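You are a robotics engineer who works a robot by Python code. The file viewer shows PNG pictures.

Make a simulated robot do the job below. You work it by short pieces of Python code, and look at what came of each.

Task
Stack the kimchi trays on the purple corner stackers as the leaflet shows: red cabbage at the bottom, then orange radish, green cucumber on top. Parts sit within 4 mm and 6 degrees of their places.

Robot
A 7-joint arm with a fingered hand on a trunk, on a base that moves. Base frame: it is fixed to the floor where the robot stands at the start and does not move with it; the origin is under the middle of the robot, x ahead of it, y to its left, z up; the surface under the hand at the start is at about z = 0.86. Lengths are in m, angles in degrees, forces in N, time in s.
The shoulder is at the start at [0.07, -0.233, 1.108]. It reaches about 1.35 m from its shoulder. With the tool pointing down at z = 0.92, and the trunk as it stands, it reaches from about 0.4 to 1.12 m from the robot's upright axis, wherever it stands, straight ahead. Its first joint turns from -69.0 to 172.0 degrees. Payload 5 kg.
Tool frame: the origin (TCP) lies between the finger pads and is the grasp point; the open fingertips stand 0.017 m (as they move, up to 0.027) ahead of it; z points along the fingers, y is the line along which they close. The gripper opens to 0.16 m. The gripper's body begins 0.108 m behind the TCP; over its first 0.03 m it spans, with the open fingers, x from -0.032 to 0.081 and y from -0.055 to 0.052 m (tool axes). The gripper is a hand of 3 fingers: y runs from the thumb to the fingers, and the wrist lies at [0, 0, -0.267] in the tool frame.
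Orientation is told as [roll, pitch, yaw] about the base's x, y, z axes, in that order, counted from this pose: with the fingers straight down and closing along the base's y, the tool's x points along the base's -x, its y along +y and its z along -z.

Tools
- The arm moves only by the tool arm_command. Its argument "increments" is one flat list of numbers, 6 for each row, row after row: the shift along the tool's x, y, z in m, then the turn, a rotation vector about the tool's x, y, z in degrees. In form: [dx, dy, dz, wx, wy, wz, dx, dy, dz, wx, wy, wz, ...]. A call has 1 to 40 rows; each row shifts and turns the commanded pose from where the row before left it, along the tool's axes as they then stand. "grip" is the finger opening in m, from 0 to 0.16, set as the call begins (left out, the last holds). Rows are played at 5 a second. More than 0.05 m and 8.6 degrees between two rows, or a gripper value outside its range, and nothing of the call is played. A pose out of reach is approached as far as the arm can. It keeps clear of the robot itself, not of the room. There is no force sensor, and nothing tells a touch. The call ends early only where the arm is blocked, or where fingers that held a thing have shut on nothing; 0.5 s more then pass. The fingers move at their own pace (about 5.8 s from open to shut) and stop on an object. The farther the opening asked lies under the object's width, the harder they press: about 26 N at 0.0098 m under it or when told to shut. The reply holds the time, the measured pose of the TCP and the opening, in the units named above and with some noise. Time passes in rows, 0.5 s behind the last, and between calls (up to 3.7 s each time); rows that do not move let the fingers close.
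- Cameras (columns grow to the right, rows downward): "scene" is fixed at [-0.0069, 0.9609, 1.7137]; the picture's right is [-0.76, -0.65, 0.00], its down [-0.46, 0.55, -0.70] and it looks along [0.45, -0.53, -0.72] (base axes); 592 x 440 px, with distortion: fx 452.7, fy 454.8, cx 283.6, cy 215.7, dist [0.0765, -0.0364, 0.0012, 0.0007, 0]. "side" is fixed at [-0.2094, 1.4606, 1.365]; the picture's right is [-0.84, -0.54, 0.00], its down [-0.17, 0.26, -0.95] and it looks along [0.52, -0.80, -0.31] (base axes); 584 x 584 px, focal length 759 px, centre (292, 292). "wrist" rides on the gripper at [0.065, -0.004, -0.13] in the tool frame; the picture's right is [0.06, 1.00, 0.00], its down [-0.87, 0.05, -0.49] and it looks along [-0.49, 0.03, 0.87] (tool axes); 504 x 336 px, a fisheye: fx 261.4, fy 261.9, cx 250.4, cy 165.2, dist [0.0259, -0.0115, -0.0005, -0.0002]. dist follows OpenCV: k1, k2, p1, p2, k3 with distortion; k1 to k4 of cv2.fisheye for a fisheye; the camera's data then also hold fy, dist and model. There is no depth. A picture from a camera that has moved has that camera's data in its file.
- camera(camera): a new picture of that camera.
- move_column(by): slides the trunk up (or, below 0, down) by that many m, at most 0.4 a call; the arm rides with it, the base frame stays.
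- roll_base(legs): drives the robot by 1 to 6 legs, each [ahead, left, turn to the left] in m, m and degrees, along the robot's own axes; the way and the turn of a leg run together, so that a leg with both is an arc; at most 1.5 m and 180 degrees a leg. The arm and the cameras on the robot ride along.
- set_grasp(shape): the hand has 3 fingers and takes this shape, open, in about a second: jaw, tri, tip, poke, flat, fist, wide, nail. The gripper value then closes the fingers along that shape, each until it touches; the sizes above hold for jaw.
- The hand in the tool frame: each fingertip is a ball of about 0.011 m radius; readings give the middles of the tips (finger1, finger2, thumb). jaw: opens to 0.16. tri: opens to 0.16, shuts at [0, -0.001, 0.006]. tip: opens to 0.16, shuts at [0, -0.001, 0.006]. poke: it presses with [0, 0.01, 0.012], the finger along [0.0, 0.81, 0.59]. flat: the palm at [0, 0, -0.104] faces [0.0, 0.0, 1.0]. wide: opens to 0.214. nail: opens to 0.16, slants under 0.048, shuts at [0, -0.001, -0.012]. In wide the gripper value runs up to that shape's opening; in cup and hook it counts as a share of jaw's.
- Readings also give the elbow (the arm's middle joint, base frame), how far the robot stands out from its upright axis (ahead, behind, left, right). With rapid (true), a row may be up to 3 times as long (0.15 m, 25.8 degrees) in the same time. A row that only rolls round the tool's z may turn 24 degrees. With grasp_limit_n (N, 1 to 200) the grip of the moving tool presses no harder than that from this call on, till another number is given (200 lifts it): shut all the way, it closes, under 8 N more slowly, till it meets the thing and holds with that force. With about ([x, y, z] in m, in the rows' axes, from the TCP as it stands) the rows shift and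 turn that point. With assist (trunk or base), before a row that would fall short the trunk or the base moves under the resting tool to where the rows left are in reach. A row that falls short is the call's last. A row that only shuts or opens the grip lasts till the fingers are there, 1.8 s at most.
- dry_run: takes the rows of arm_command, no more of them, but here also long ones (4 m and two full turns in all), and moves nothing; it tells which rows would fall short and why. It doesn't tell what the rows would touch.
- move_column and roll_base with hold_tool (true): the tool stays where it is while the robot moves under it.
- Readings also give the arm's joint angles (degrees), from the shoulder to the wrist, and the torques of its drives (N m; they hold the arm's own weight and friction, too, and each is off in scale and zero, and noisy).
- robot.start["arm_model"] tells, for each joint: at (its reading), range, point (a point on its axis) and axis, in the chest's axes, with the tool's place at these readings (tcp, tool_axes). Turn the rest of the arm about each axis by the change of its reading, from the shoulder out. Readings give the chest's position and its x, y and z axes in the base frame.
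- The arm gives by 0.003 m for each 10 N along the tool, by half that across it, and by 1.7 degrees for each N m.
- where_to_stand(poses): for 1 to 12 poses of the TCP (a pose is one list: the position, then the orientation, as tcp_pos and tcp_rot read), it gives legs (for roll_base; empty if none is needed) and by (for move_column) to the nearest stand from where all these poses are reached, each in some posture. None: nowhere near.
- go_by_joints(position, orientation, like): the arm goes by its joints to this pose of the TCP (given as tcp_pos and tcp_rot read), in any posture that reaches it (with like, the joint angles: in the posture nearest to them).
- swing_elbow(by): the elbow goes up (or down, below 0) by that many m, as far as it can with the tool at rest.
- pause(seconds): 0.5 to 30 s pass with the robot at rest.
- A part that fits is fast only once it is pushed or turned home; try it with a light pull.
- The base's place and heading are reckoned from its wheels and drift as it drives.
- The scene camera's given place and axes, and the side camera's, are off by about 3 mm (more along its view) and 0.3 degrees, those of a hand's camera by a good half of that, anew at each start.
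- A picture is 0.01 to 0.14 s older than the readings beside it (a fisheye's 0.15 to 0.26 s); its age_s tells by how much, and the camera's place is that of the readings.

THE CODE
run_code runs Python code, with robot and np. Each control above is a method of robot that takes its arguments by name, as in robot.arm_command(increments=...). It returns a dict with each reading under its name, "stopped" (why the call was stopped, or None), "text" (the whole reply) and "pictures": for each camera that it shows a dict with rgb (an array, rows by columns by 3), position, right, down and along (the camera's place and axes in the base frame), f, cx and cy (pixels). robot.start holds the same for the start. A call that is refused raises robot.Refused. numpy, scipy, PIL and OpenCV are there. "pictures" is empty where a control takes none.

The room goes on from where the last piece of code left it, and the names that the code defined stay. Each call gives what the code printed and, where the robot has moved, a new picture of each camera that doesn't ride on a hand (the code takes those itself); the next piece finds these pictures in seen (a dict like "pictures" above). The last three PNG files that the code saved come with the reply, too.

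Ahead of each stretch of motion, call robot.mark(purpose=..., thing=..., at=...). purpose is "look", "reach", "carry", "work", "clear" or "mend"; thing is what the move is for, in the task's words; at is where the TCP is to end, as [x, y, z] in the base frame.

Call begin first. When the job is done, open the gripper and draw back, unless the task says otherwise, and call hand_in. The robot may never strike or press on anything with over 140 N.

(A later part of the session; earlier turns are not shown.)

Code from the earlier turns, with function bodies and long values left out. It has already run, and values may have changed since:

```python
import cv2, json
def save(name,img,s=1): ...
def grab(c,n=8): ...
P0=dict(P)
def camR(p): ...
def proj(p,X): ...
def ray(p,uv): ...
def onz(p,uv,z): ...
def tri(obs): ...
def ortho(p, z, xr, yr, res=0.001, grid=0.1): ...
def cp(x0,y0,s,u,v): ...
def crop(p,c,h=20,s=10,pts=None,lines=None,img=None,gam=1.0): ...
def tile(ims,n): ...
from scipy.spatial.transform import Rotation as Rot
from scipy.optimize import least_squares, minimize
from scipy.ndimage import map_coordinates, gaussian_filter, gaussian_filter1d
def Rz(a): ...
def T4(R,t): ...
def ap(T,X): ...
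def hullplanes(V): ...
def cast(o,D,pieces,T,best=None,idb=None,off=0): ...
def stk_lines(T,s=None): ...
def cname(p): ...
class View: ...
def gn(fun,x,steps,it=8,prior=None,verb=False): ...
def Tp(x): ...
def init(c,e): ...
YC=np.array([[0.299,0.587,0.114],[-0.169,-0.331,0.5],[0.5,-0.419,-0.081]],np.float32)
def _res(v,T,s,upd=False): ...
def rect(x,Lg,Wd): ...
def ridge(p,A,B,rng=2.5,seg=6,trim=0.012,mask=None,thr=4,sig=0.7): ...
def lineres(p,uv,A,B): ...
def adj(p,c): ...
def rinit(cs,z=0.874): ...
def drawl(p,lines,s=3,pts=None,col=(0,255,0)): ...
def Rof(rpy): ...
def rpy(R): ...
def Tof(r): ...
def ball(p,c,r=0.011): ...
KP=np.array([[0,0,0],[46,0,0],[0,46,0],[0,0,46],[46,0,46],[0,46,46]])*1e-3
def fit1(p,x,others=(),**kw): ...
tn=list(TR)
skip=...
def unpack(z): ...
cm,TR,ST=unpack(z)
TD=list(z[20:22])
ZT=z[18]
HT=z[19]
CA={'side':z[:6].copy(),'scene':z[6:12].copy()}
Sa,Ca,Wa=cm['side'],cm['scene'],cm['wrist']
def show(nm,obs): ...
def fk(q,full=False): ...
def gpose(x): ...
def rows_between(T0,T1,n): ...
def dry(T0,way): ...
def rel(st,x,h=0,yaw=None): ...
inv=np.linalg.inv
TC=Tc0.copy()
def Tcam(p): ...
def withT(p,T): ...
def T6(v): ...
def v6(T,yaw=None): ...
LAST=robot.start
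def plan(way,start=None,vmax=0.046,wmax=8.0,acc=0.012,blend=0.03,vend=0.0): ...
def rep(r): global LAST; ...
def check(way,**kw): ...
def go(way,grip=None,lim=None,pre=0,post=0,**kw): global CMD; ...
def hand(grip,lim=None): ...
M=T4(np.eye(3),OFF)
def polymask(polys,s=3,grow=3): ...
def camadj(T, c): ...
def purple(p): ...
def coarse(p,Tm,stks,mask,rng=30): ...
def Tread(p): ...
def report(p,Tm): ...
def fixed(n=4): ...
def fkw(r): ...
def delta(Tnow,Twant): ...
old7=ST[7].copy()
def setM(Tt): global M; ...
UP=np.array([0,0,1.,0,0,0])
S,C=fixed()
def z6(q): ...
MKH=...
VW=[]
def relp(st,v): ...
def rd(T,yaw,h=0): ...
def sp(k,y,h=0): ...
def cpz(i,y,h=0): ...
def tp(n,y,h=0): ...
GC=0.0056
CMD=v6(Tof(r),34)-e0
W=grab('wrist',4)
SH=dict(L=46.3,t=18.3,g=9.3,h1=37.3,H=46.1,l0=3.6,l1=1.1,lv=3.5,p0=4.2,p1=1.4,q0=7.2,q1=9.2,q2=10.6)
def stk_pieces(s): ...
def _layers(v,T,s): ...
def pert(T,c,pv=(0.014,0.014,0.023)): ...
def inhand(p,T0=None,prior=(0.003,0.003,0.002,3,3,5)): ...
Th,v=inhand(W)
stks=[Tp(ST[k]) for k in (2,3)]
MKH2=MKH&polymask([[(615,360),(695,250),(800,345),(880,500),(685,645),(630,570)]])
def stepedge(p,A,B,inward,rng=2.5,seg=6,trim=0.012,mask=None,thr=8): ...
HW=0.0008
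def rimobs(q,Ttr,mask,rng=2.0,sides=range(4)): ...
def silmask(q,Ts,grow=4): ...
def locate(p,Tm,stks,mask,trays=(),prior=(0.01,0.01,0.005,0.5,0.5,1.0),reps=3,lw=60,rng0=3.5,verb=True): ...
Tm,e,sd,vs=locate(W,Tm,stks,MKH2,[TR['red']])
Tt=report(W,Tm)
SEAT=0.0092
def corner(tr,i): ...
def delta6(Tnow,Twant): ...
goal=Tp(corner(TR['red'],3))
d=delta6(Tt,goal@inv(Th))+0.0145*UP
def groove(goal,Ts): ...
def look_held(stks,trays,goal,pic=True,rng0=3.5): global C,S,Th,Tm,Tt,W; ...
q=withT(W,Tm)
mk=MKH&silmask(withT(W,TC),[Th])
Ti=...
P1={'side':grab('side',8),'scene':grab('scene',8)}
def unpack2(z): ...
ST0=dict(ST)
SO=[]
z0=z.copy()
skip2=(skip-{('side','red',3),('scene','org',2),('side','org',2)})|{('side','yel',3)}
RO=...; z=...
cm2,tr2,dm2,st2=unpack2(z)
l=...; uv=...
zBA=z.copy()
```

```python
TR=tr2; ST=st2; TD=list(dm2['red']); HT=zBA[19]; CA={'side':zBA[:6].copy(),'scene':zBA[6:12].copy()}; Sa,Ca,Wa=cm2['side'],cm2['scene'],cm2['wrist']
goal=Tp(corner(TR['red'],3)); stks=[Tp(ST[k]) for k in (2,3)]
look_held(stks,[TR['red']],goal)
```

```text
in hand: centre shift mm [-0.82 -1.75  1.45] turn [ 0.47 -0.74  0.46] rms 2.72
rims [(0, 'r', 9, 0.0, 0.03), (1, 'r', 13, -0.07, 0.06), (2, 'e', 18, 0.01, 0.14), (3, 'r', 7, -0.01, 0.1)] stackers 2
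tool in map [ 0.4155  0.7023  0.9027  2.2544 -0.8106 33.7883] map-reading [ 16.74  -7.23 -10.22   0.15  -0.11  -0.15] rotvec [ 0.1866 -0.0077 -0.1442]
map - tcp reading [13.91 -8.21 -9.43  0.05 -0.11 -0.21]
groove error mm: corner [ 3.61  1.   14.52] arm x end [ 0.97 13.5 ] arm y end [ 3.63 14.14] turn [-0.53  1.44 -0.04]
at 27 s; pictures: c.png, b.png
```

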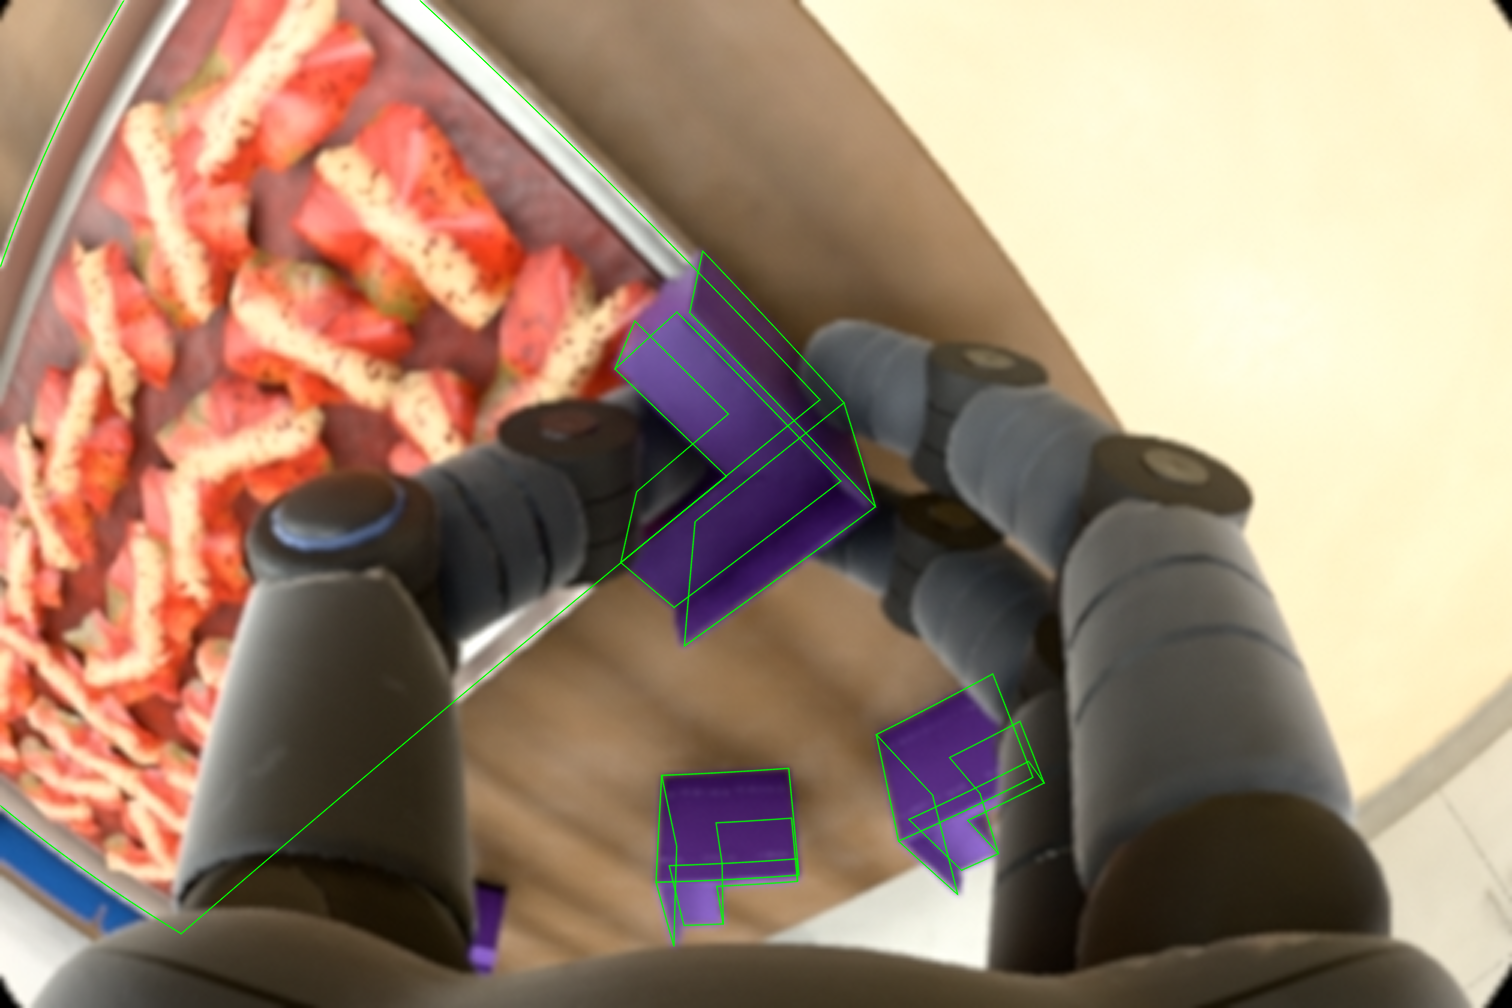

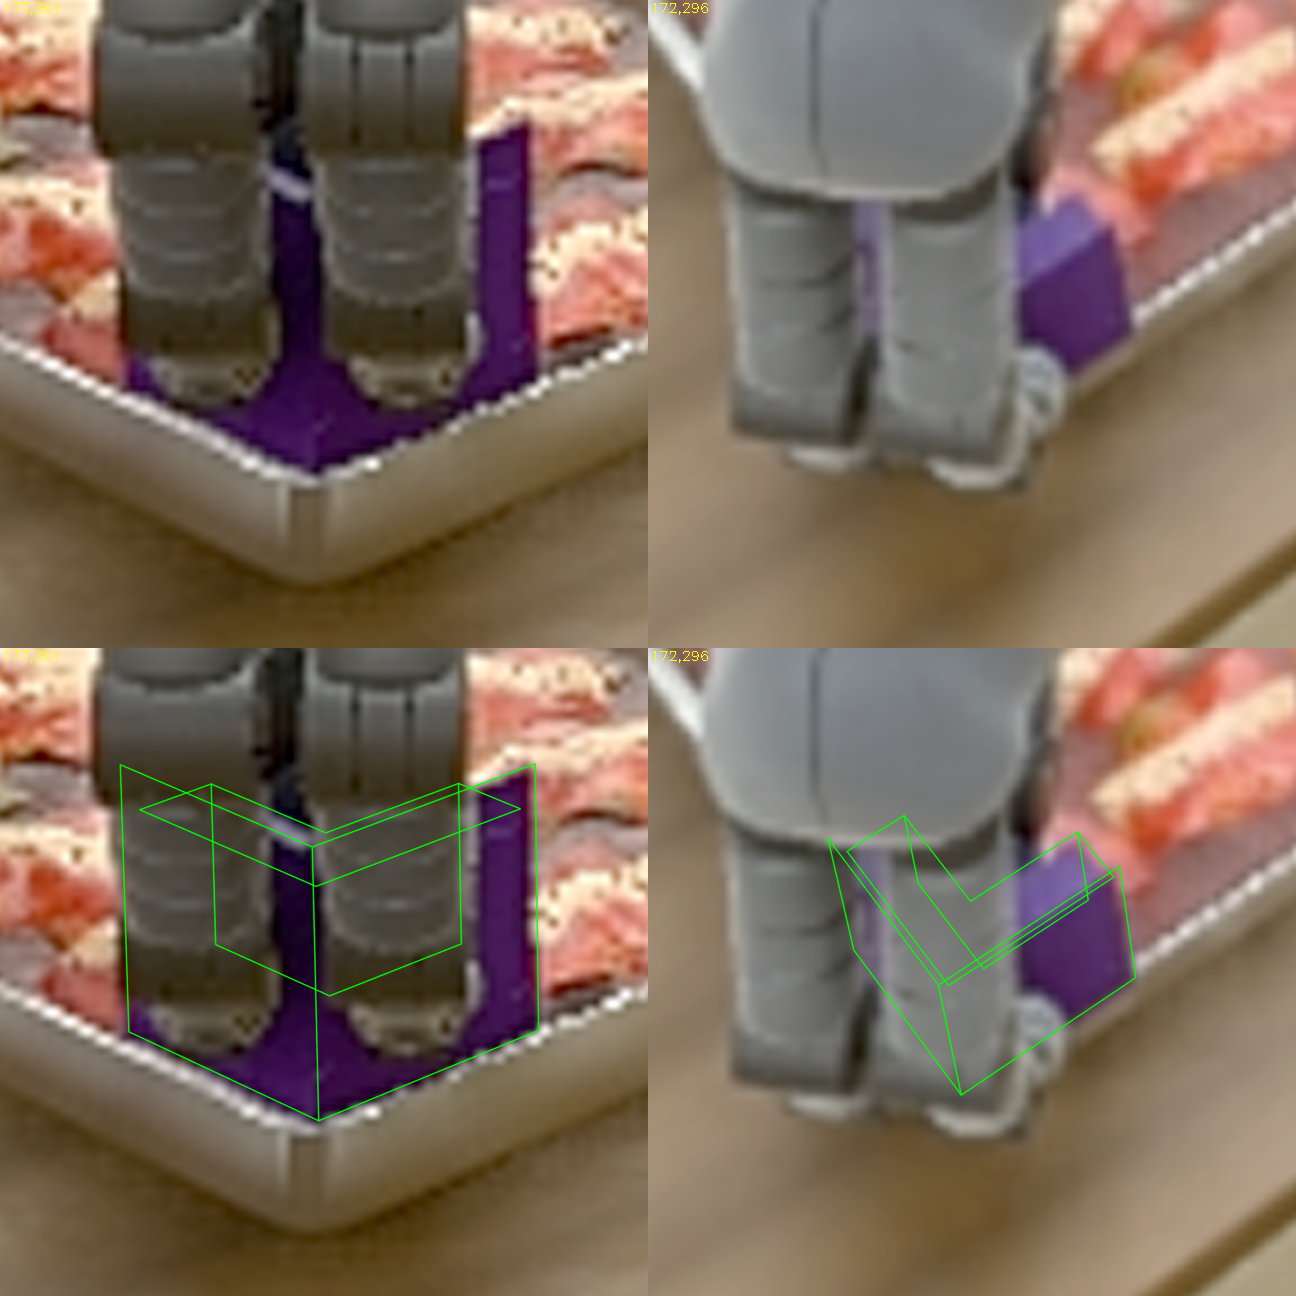

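```python
d=delta6(Tt,goal@inv(Th))+0.0105*UP; print(d)
r=go([CMD+d],acc=0.003,post=1)
look_held(stks,[TR['red']],goal)
```

```text
[-0.0004  0.0045 -0.0037 -1.398   0.6298  0.0504]
5 rows t 27.9 stop None tcp [ 0.4008  0.7131  0.91    0.8    -0.1    34.1   ] err mm/deg [-2.47  0.18  3.09  0.04  0.1   0.12] gap 0.0158
  q [90.1, -4.1, -113.5, 98.3, -65.9, -3.6, 80.7] tq [50.88, -1.17, 17.45, 0.92, -0.16, 0.07, -0.25] elbow [0.537, 0.3454, 1.4411] trunk [-0.846, 0.094]
  tips [[0.0151, 0.0192, 0.006], [-0.0157, 0.0177, 0.0061], [0.0, -0.0192, 0.0051]]
in hand: centre shift mm [-0.72 -1.91  1.98] turn [ 0.42 -0.78  0.38] rms 2.55
rims [(0, 'r', 9, 0.01, 0.07), (1, 'r', 12, -0.08, 0.05), (2, 'e', 19, 0.02, 0.11), (3, 'r', 6, 0.09, 0.08)] stackers 2
tool in map [ 0.415   0.7071  0.8988  0.9202 -0.3514 33.804 ] map-reading [16.86 -6.79 -9.71  0.2  -0.2  -0.08] rotvec [ 0.2756 -0.0572 -0.0742]
map - tcp reading [ 14.18  -6.   -11.15   0.12  -0.25  -0.3 ]
groove error mm: corner [-0.25 -0.28 10.91] arm x end [-0.36 10.82] arm y end [-0.17 10.92] turn [ 0.02  0.12 -0.12]
at 28 s; pictures: scene, side, c.png, b.png
```

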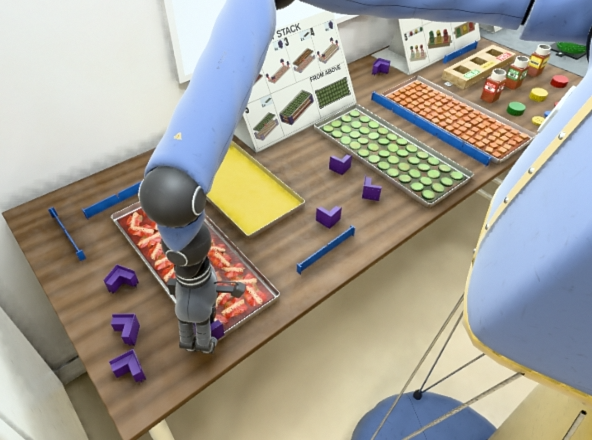

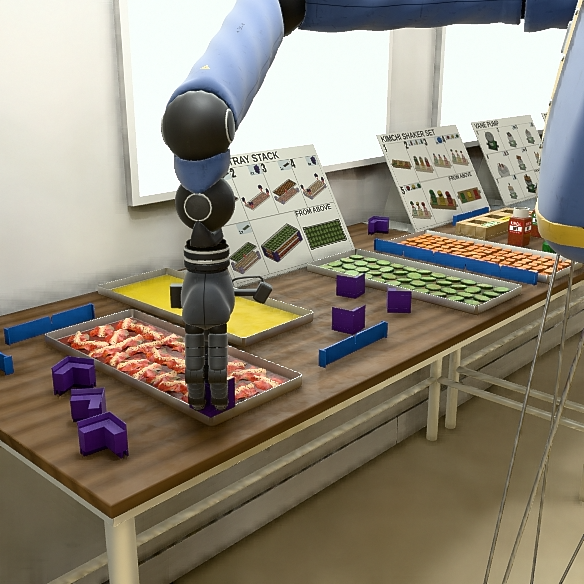

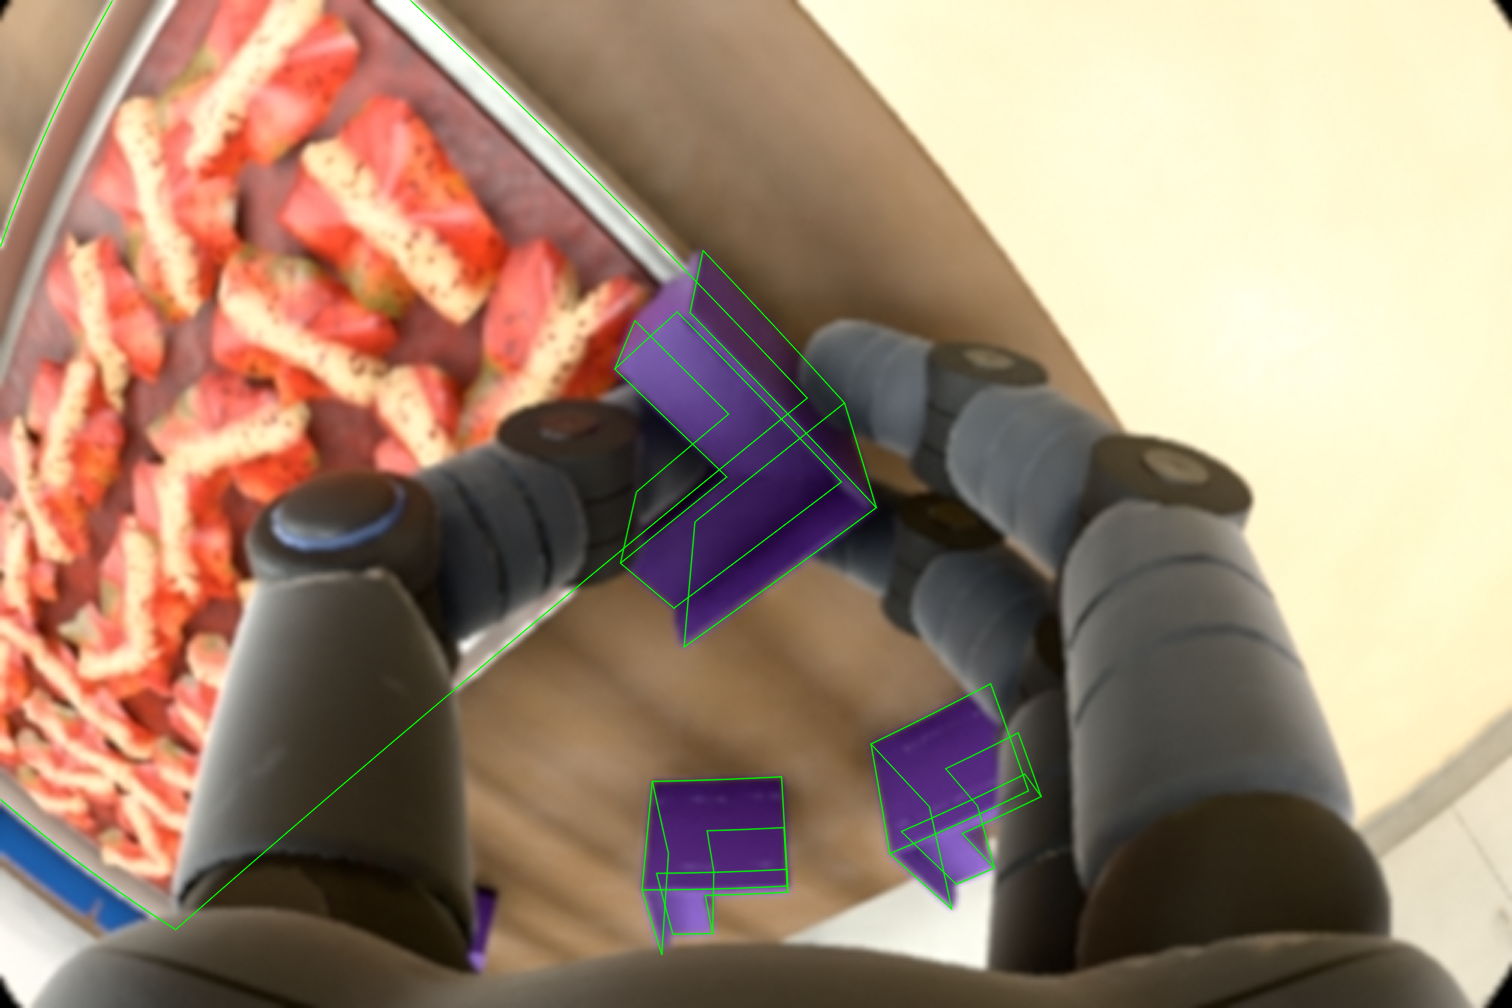

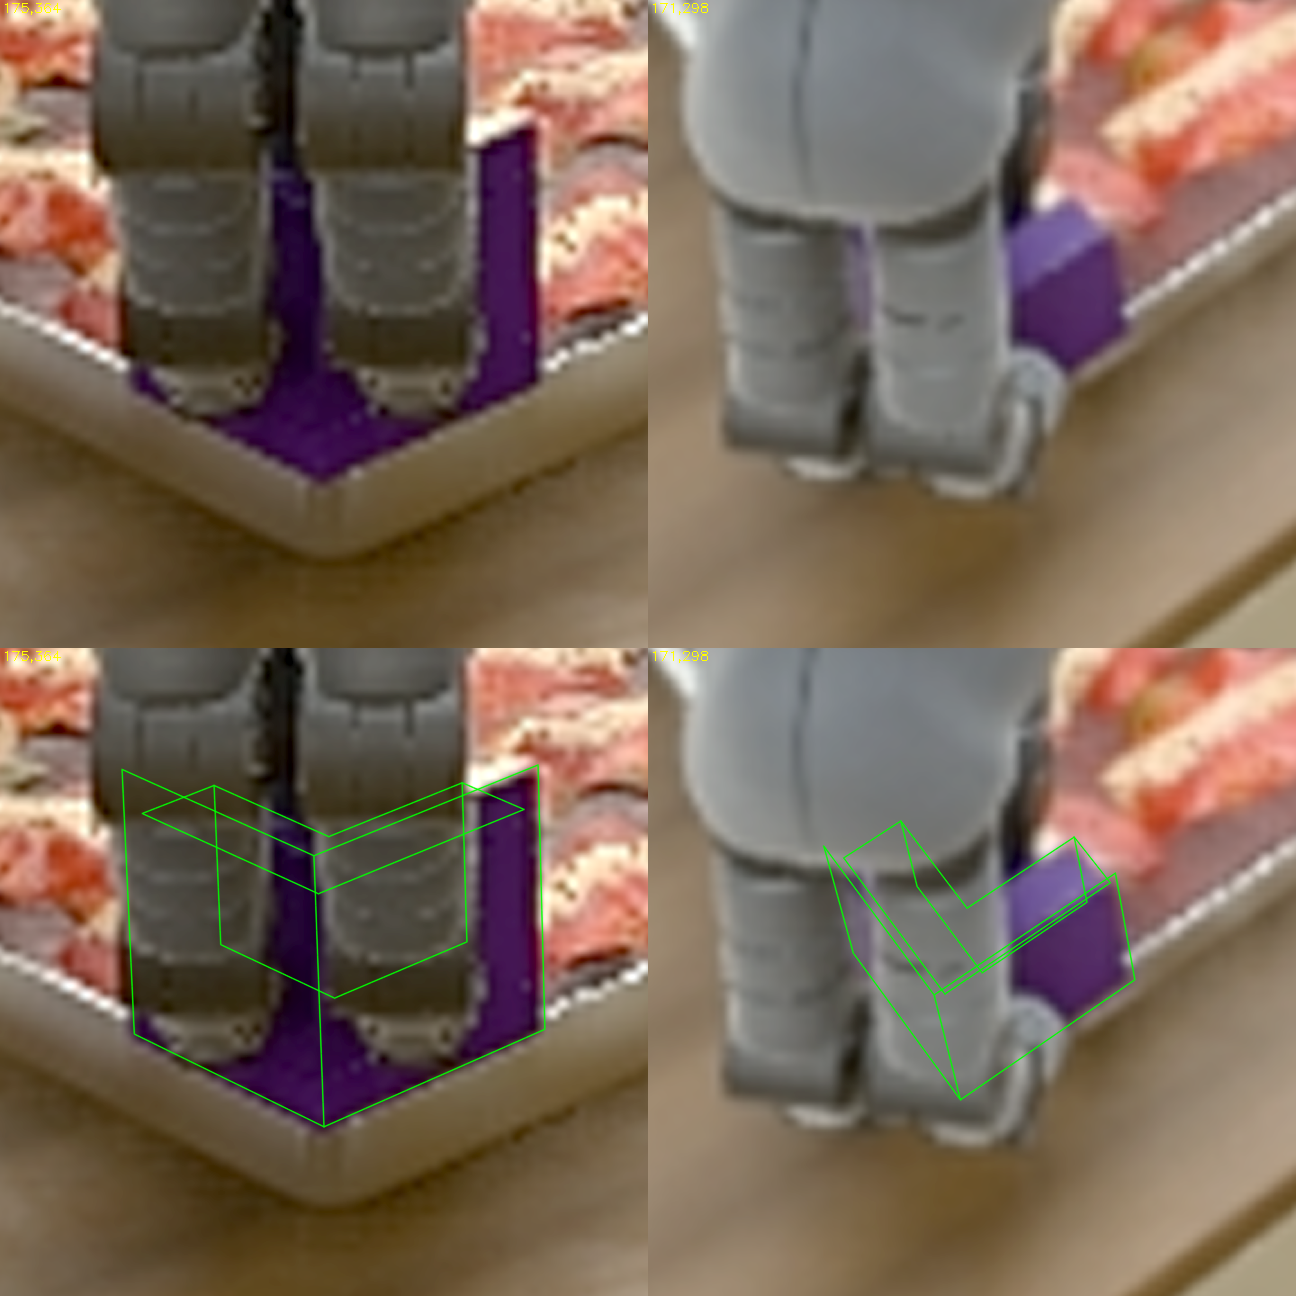

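```python
r=go([CMD-0.0128*UP],acc=0.002,post=1)
look_held(stks,[TR['red']],goal)
```

```text
6 rows t 29.2 stop None tcp [ 0.3998  0.714   0.9007  0.9    -0.4    34.    ] err mm/deg [-3.47  1.08  6.59  0.14 -0.2   0.02] gap 0.017
  q [89.4, -4.3, -113.8, 97.6, -65.7, -4.0, 80.2] tq [41.93, -0.93, 11.84, -0.51, 0.34, -0.15, -0.24] elbow [0.5394, 0.3462, 1.4364] trunk [-0.846, 0.094]
  tips [[0.0151, 0.018, 0.0052], [-0.0153, 0.0161, 0.0048], [0.0004, -0.018, 0.0037]]
in hand: centre shift mm [-0.11 -1.83  7.47] turn [1.88 1.22 0.45] rms 2.45
rims [(0, 'r', 8, 0.01, 0.06), (1, 'r', 9, 0.01, 0.04), (2, 'e', 19, 0.0, 0.1), (3, 'r', 7, 0.02, 0.07)] stackers 2
tool in map [ 0.4143  0.7079  0.8928  0.9279 -0.4917 33.7809] map-reading [15.39 -5.58 -8.99  0.19 -0.14 -0.12] rotvec [ 0.2389 -0.0122 -0.1192]
map - tcp reading [14.55 -6.09 -7.9   0.03 -0.09 -0.22]
groove error mm: corner [-1.07 -0.31 10.44] arm x end [-0.35  8.87] arm y end [-0.98 11.55] turn [ 1.58  2.22 -0.09]
at 29 s; pictures: scene, side, c.png, b.png
```

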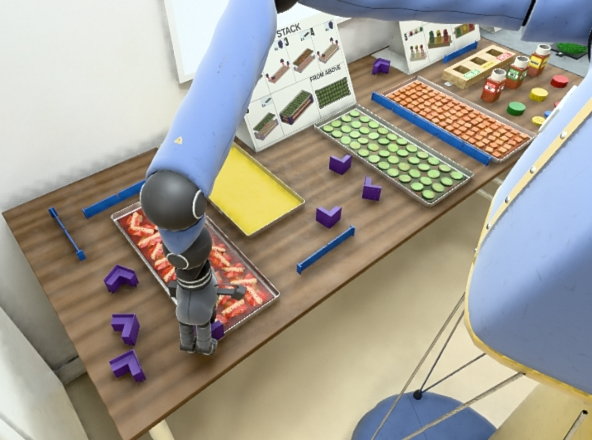

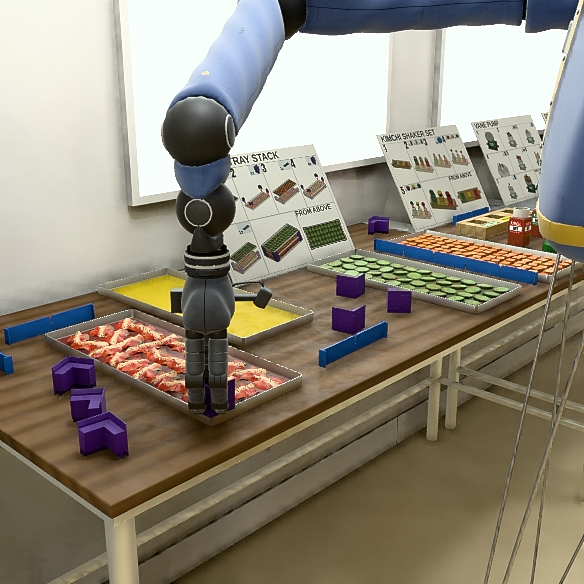

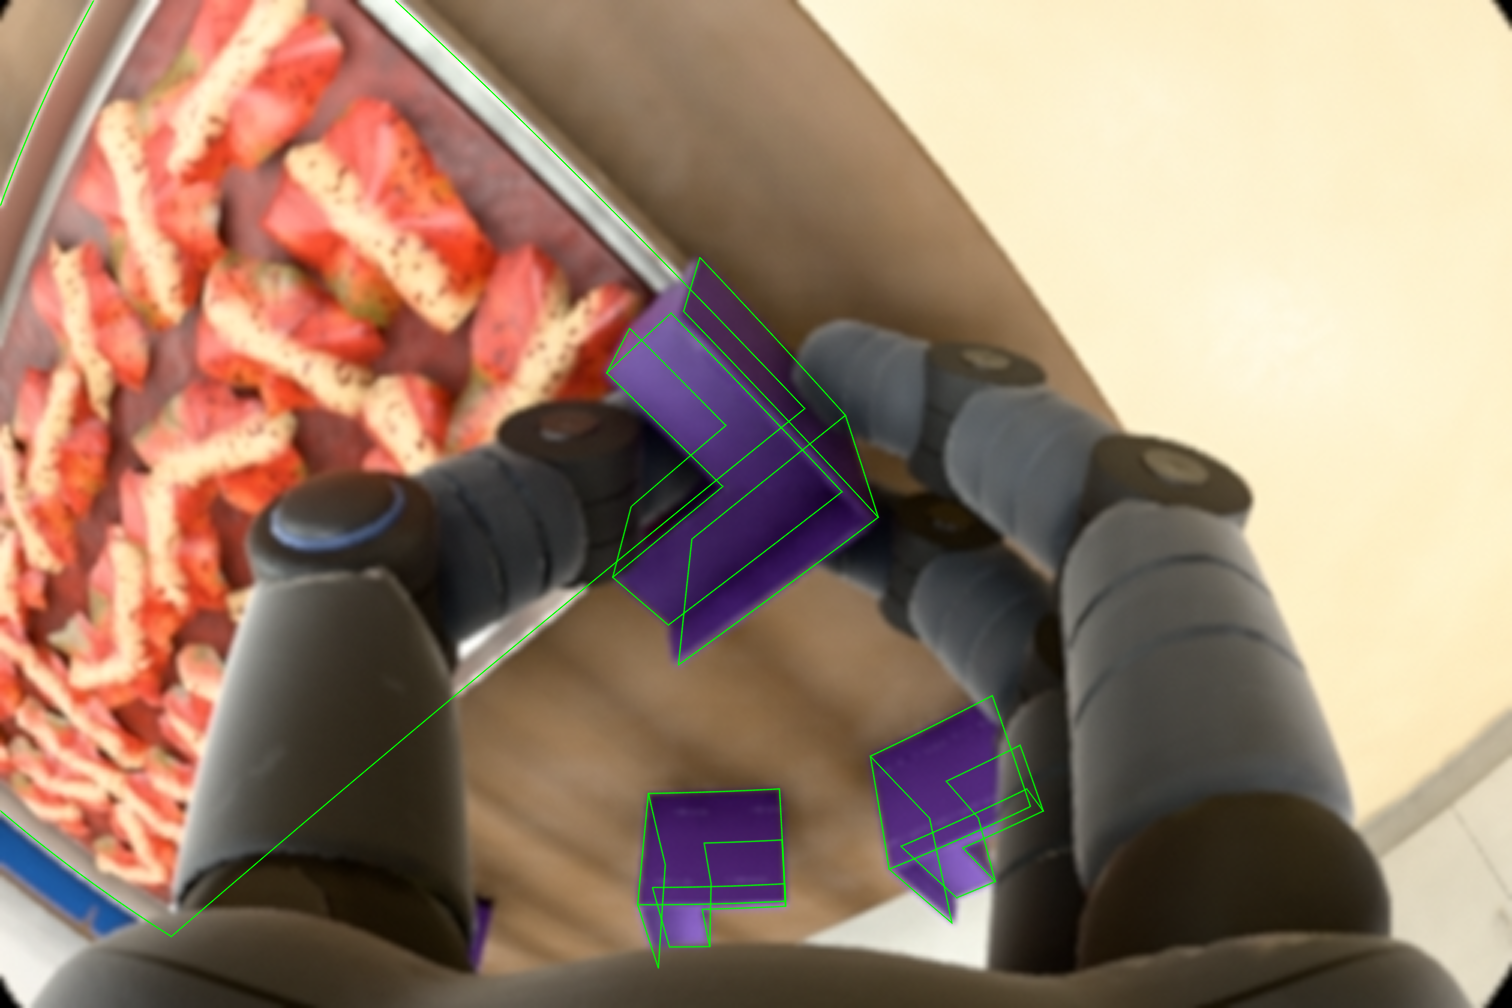

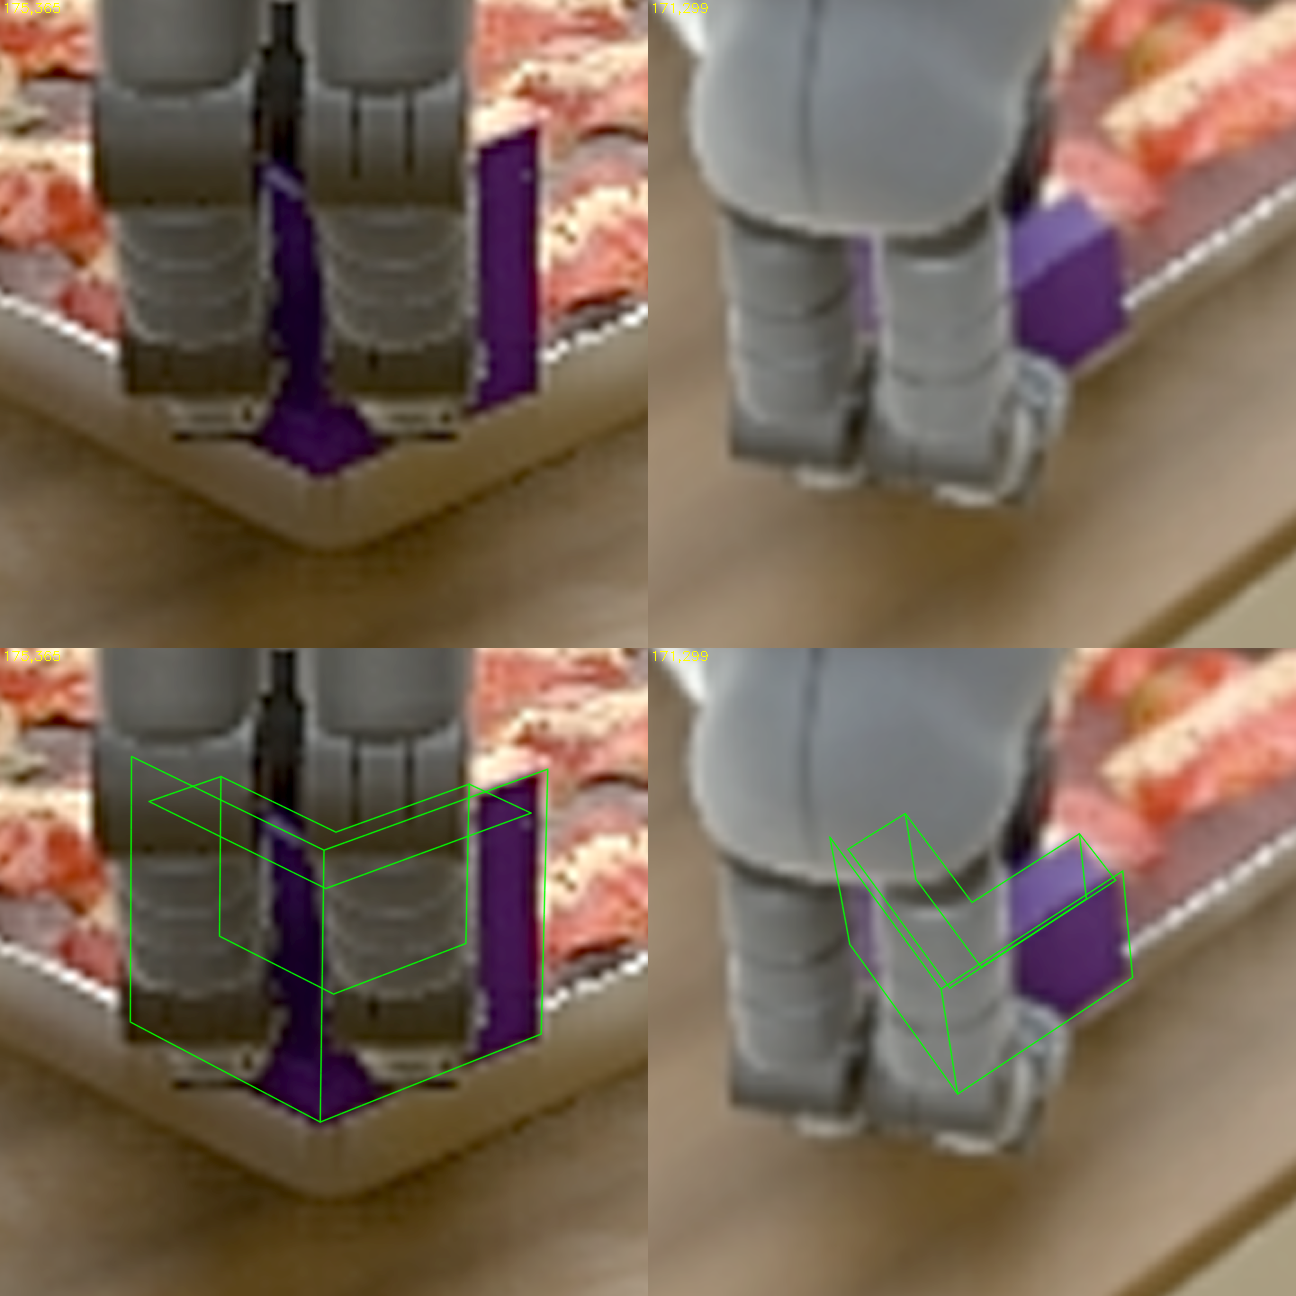

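```python
def endface(p,T,arm,gam=0.55):
    us=np.arange(-6,24,0.0625); zs=np.arange(20,-8,-0.0625); U,Z=np.meshgrid(us,zs); A=np.full(U.size,SH['L'])
    X=np.c_[A,U.ravel(),Z.ravel()] if arm==0 else np.c_[U.ravel(),A,Z.ravel()]
    uv=proj(p,ap(T,X*1e-3)).astype(np.float32); im=cv2.remap(p['rgb'],uv[:,0].reshape(U.shape),uv[:,1].reshape(U.shape),cv2.INTER_LANCZOS4)
    im=(255*(im/255.)**gam).astype(np.uint8)
    for u in range(0,19,2):
        c=int((u+6)*16); cv2.line(im,(c,0),(c,60 if u not in (0,) else 448),(0,255,0),1); cv2.line(im,(c,400),(c,448),(0,255,0),1); cv2.putText(im,str(u),(c+2,12),0,0.4,(255,255,255),1)
    for z in (0,4,8,12): c=int((20-z)*16); cv2.line(im,(0,c),(50,c),(0,255,0),1); cv2.putText(im,str(z),(2,c-2),0,0.4,(255,255,255),1)
    return im
Sm=dict(Sa); Sm['rgb']=((P0['side']['rgb'].astype(int)+P1['side']['rgb']+S['rgb'])//3).astype(np.uint8)
ims=[endface(Sm,Tp(ST[3]),1),endface(Sm,Tp(ST[3]),0),endface(Sm,Tp(ST[1]),0),endface(Sm,Tp(ST[1]),1),endface(Ca,Tp(ST[3]),1),endface(Ca,Tp(ST[2]),1)]
for i in (3,7): ims.append(endface(VW[i][0].p,Tp(VW[i][1]),0))
ims.append(endface(Ca,Tp(ST[1]),0))
save('a.png',tile(ims,3))
```

```text
at 29 s; pictures: a.png
```

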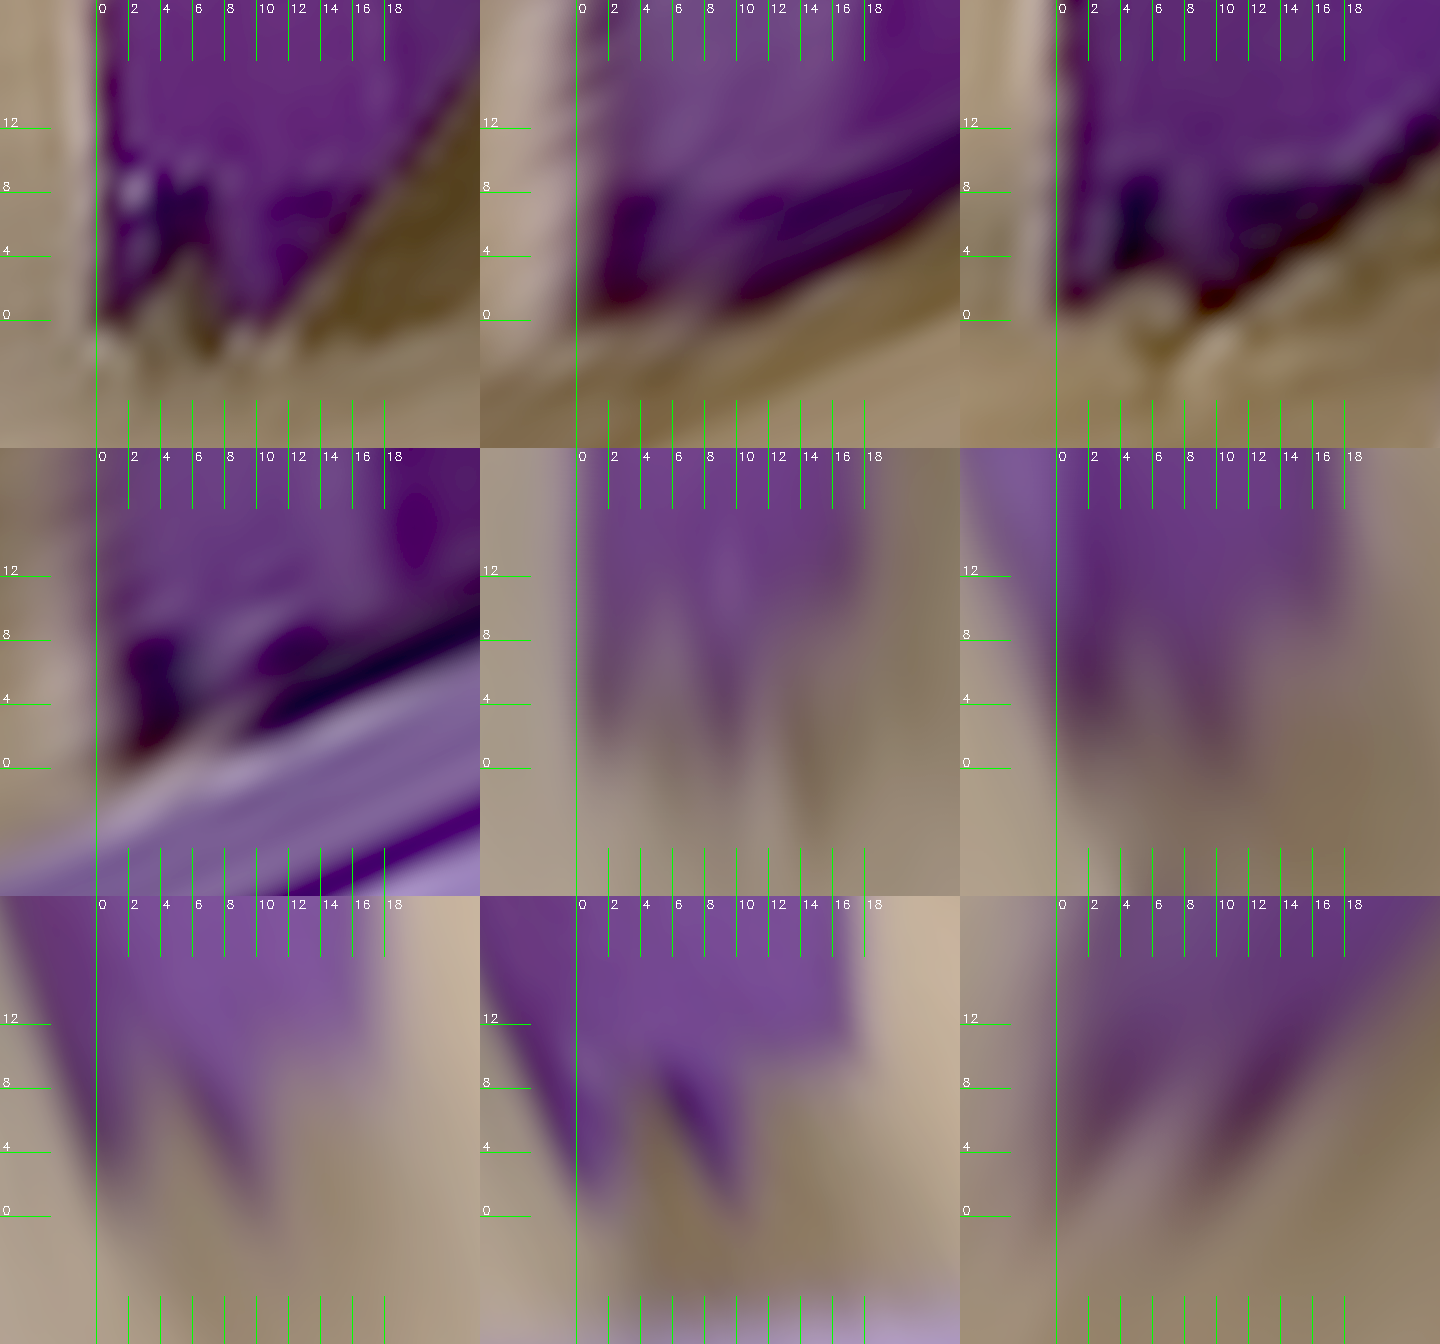

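```python
SH.update(p0=3.2,p1=2.3,q0=7.3,q1=8.0,q2=10.6,g=9.1); GC=0.0053; SEAT=0.0091
def disk(r): return cv2.getStructuringElement(cv2.MORPH_ELLIPSE,(2*r+1,2*r+1))
def occmask(p,T):
    sil=(~silmask(p,[T],0)).astype(np.uint8); a=p['rgb'].astype(np.float32)
    pur=((a[...,2]-a[...,1])>0.2*a[...,2]+4)
    bad=(cv2.erode(sil,np.ones((3,3)))&cv2.erode(sil,disk(2)))&(~pur)
    return cv2.dilate(bad.astype(np.uint8),disk(3))==0
def fixed_views(T,others=()):
    vs=[]
    for p in (S,C):
        mk=occmask(p,T)
        if len(others): mk&=silmask(p,others,1)
        if (mk&~silmask(p,[T],0)).sum()<40: continue
        vs.append(View(p,T,ss=4,mar=2,nb=9,mask=mk))
    return vs
def fixed_fit(T,goal,six=False,others=(),name='a.png',reps=1):
    T0=T
    for k in range(reps):
        vs=fixed_views(T,others)
        if not vs: print('hidden from fixed cameras'); return T
        n=6 if six else 3
        c,e,sd=gn(lambda c,u:np.concatenate([v.res(pert(T,np.r_[c,np.zeros(6-n)]),SH,u) for v in vs]),np.zeros(n),([3e-4]*3+[0.8]*3)[:n],it=7,prior=([0.0015]*3+[2]*3)[:n]); T=pert(T,np.r_[c,np.zeros(6-n)])
    print('fixed cams: shift mm',np.round(c[:3]*1e3,2),'sd',np.round(sd[:3]*1e3,2),[cname(v.p) for v in vs]); groove(goal,T)
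    for v in vs: v.res(T,SH)
    if name: save(name,np.vstack([v.show() for v in vs]))
    return T
goal=Tp(corner(TR['red'],3))
look_held(stks,[TR['red']],goal,pic=False)
Tf=fixed_fit(Tt@Th,goal)
```

```text
in hand: centre shift mm [-0.02 -1.98  7.84] turn [1.85 1.23 0.52] rms 2.41
rims [(0, 'r', 8, -0.02, 0.05), (1, 'r', 9, -0.01, 0.04), (2, 'e', 19, -0.0, 0.1), (3, 'r', 7, -0.01, 0.05)] stackers 2
tool in map [ 0.4144  0.708   0.8928  0.9267 -0.4649 33.7655] map-reading [15.41 -5.53 -8.95  0.19 -0.12 -0.14] rotvec [ 0.223   0.0093 -0.1346]
map - tcp reading [14.57 -6.04 -7.87  0.03 -0.06 -0.23]
groove error mm: corner [-1.32 -0.78 10.75] arm x end [-0.78  9.18] arm y end [-1.28 11.85] turn [ 1.54  2.21 -0.04]
fixed cams: shift mm [-1.01  0.24 -0.83] sd [0.18 0.19 0.17] ['side', 'scene']
groove error mm: corner [-2.36 -0.52  9.97] arm x end [-0.52  8.41] arm y end [-2.31 11.07] turn [ 1.54  2.21 -0.04]
at 29 s; pictures: a.png
```

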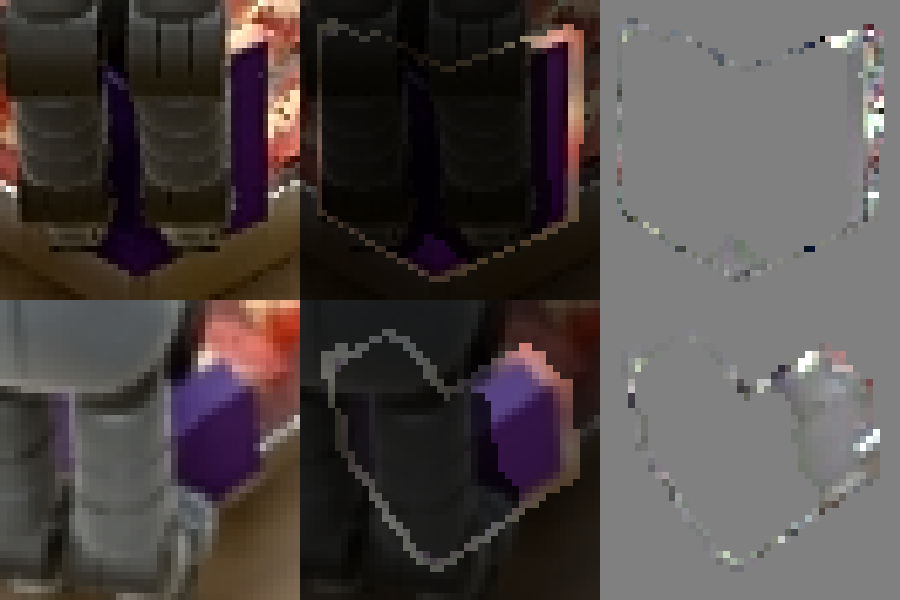

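```python
robot.mark(purpose='mend',thing='purple corner stacker',at=(CMD[:3]-[0,0,0.004]).tolist())
d=delta6(Tt,goal@inv(Th)); print(d)
d[3:]*=0.6; d[:2]=(goal[:3,:3]@[0.0009,0.0008,0])[:2]; d[2]=0.0085
r=go([CMD+0.006*UP,CMD+d],acc=0.003,blend=0.003,post=1)
look_held(stks,[TR['red']],goal); Tf=fixed_fit(Tt@Th,goal)
```

```text
[ 0.0013 -0.0007 -0.0107 -0.4975  2.6483  0.0281]
6 rows t 30.5 stop None tcp [ 0.4008  0.712   0.9036  0.5     1.6    33.9   ] err mm/deg [-3.09  0.11  0.99  0.04  0.21 -0.1 ] gap 0.0155
  q [89.5, -4.4, -113.5, 96.7, -66.6, -1.8, 79.5] tq [49.97, -0.77, 17.45, -0.45, 0.02, 0.15, -0.33] elbow [0.5358, 0.353, 1.4373] trunk [-0.846, 0.094]
  tips [[0.0151, 0.019, 0.0066], [-0.0154, 0.0185, 0.006], [0.0004, -0.018, 0.0037]]
in hand: centre shift mm [-0.58 -2.05  6.98] turn [1.82 1.19 0.8 ] rms 2.45
rims [(0, 'r', 7, 0.01, 0.06), (1, 'r', 12, 0.04, 0.06), (2, 'e', 19, -0.04, 0.1), (3, 'r', 7, -0.12, 0.09)] stackers 2
tool in map [ 0.4151  0.7065  0.8938  0.4692  1.2836 33.7154] map-reading [16.48 -6.22 -9.14  0.08 -0.23 -0.23] rotvec [ 0.1947 -0.1514 -0.2352]
map - tcp reading [14.32 -5.51 -9.82 -0.03 -0.32 -0.18]
groove error mm: corner [ 0.11 -0.26 10.75] arm x end [-0.12 10.31] arm y end [-0.03 11.16] turn [0.58 0.62 0.2 ]
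fixed cams: shift mm [-0.35  0.07 -0.39] sd [0.19 0.21 0.2 ] ['side', 'scene']
groove error mm: corner [-0.25 -0.18 10.37] arm x end [-0.04  9.93] arm y end [-0.39 10.78] turn [0.58 0.62 0.2 ]
at 31 s; pictures: scene, side, c.png, b.png, a.png
```

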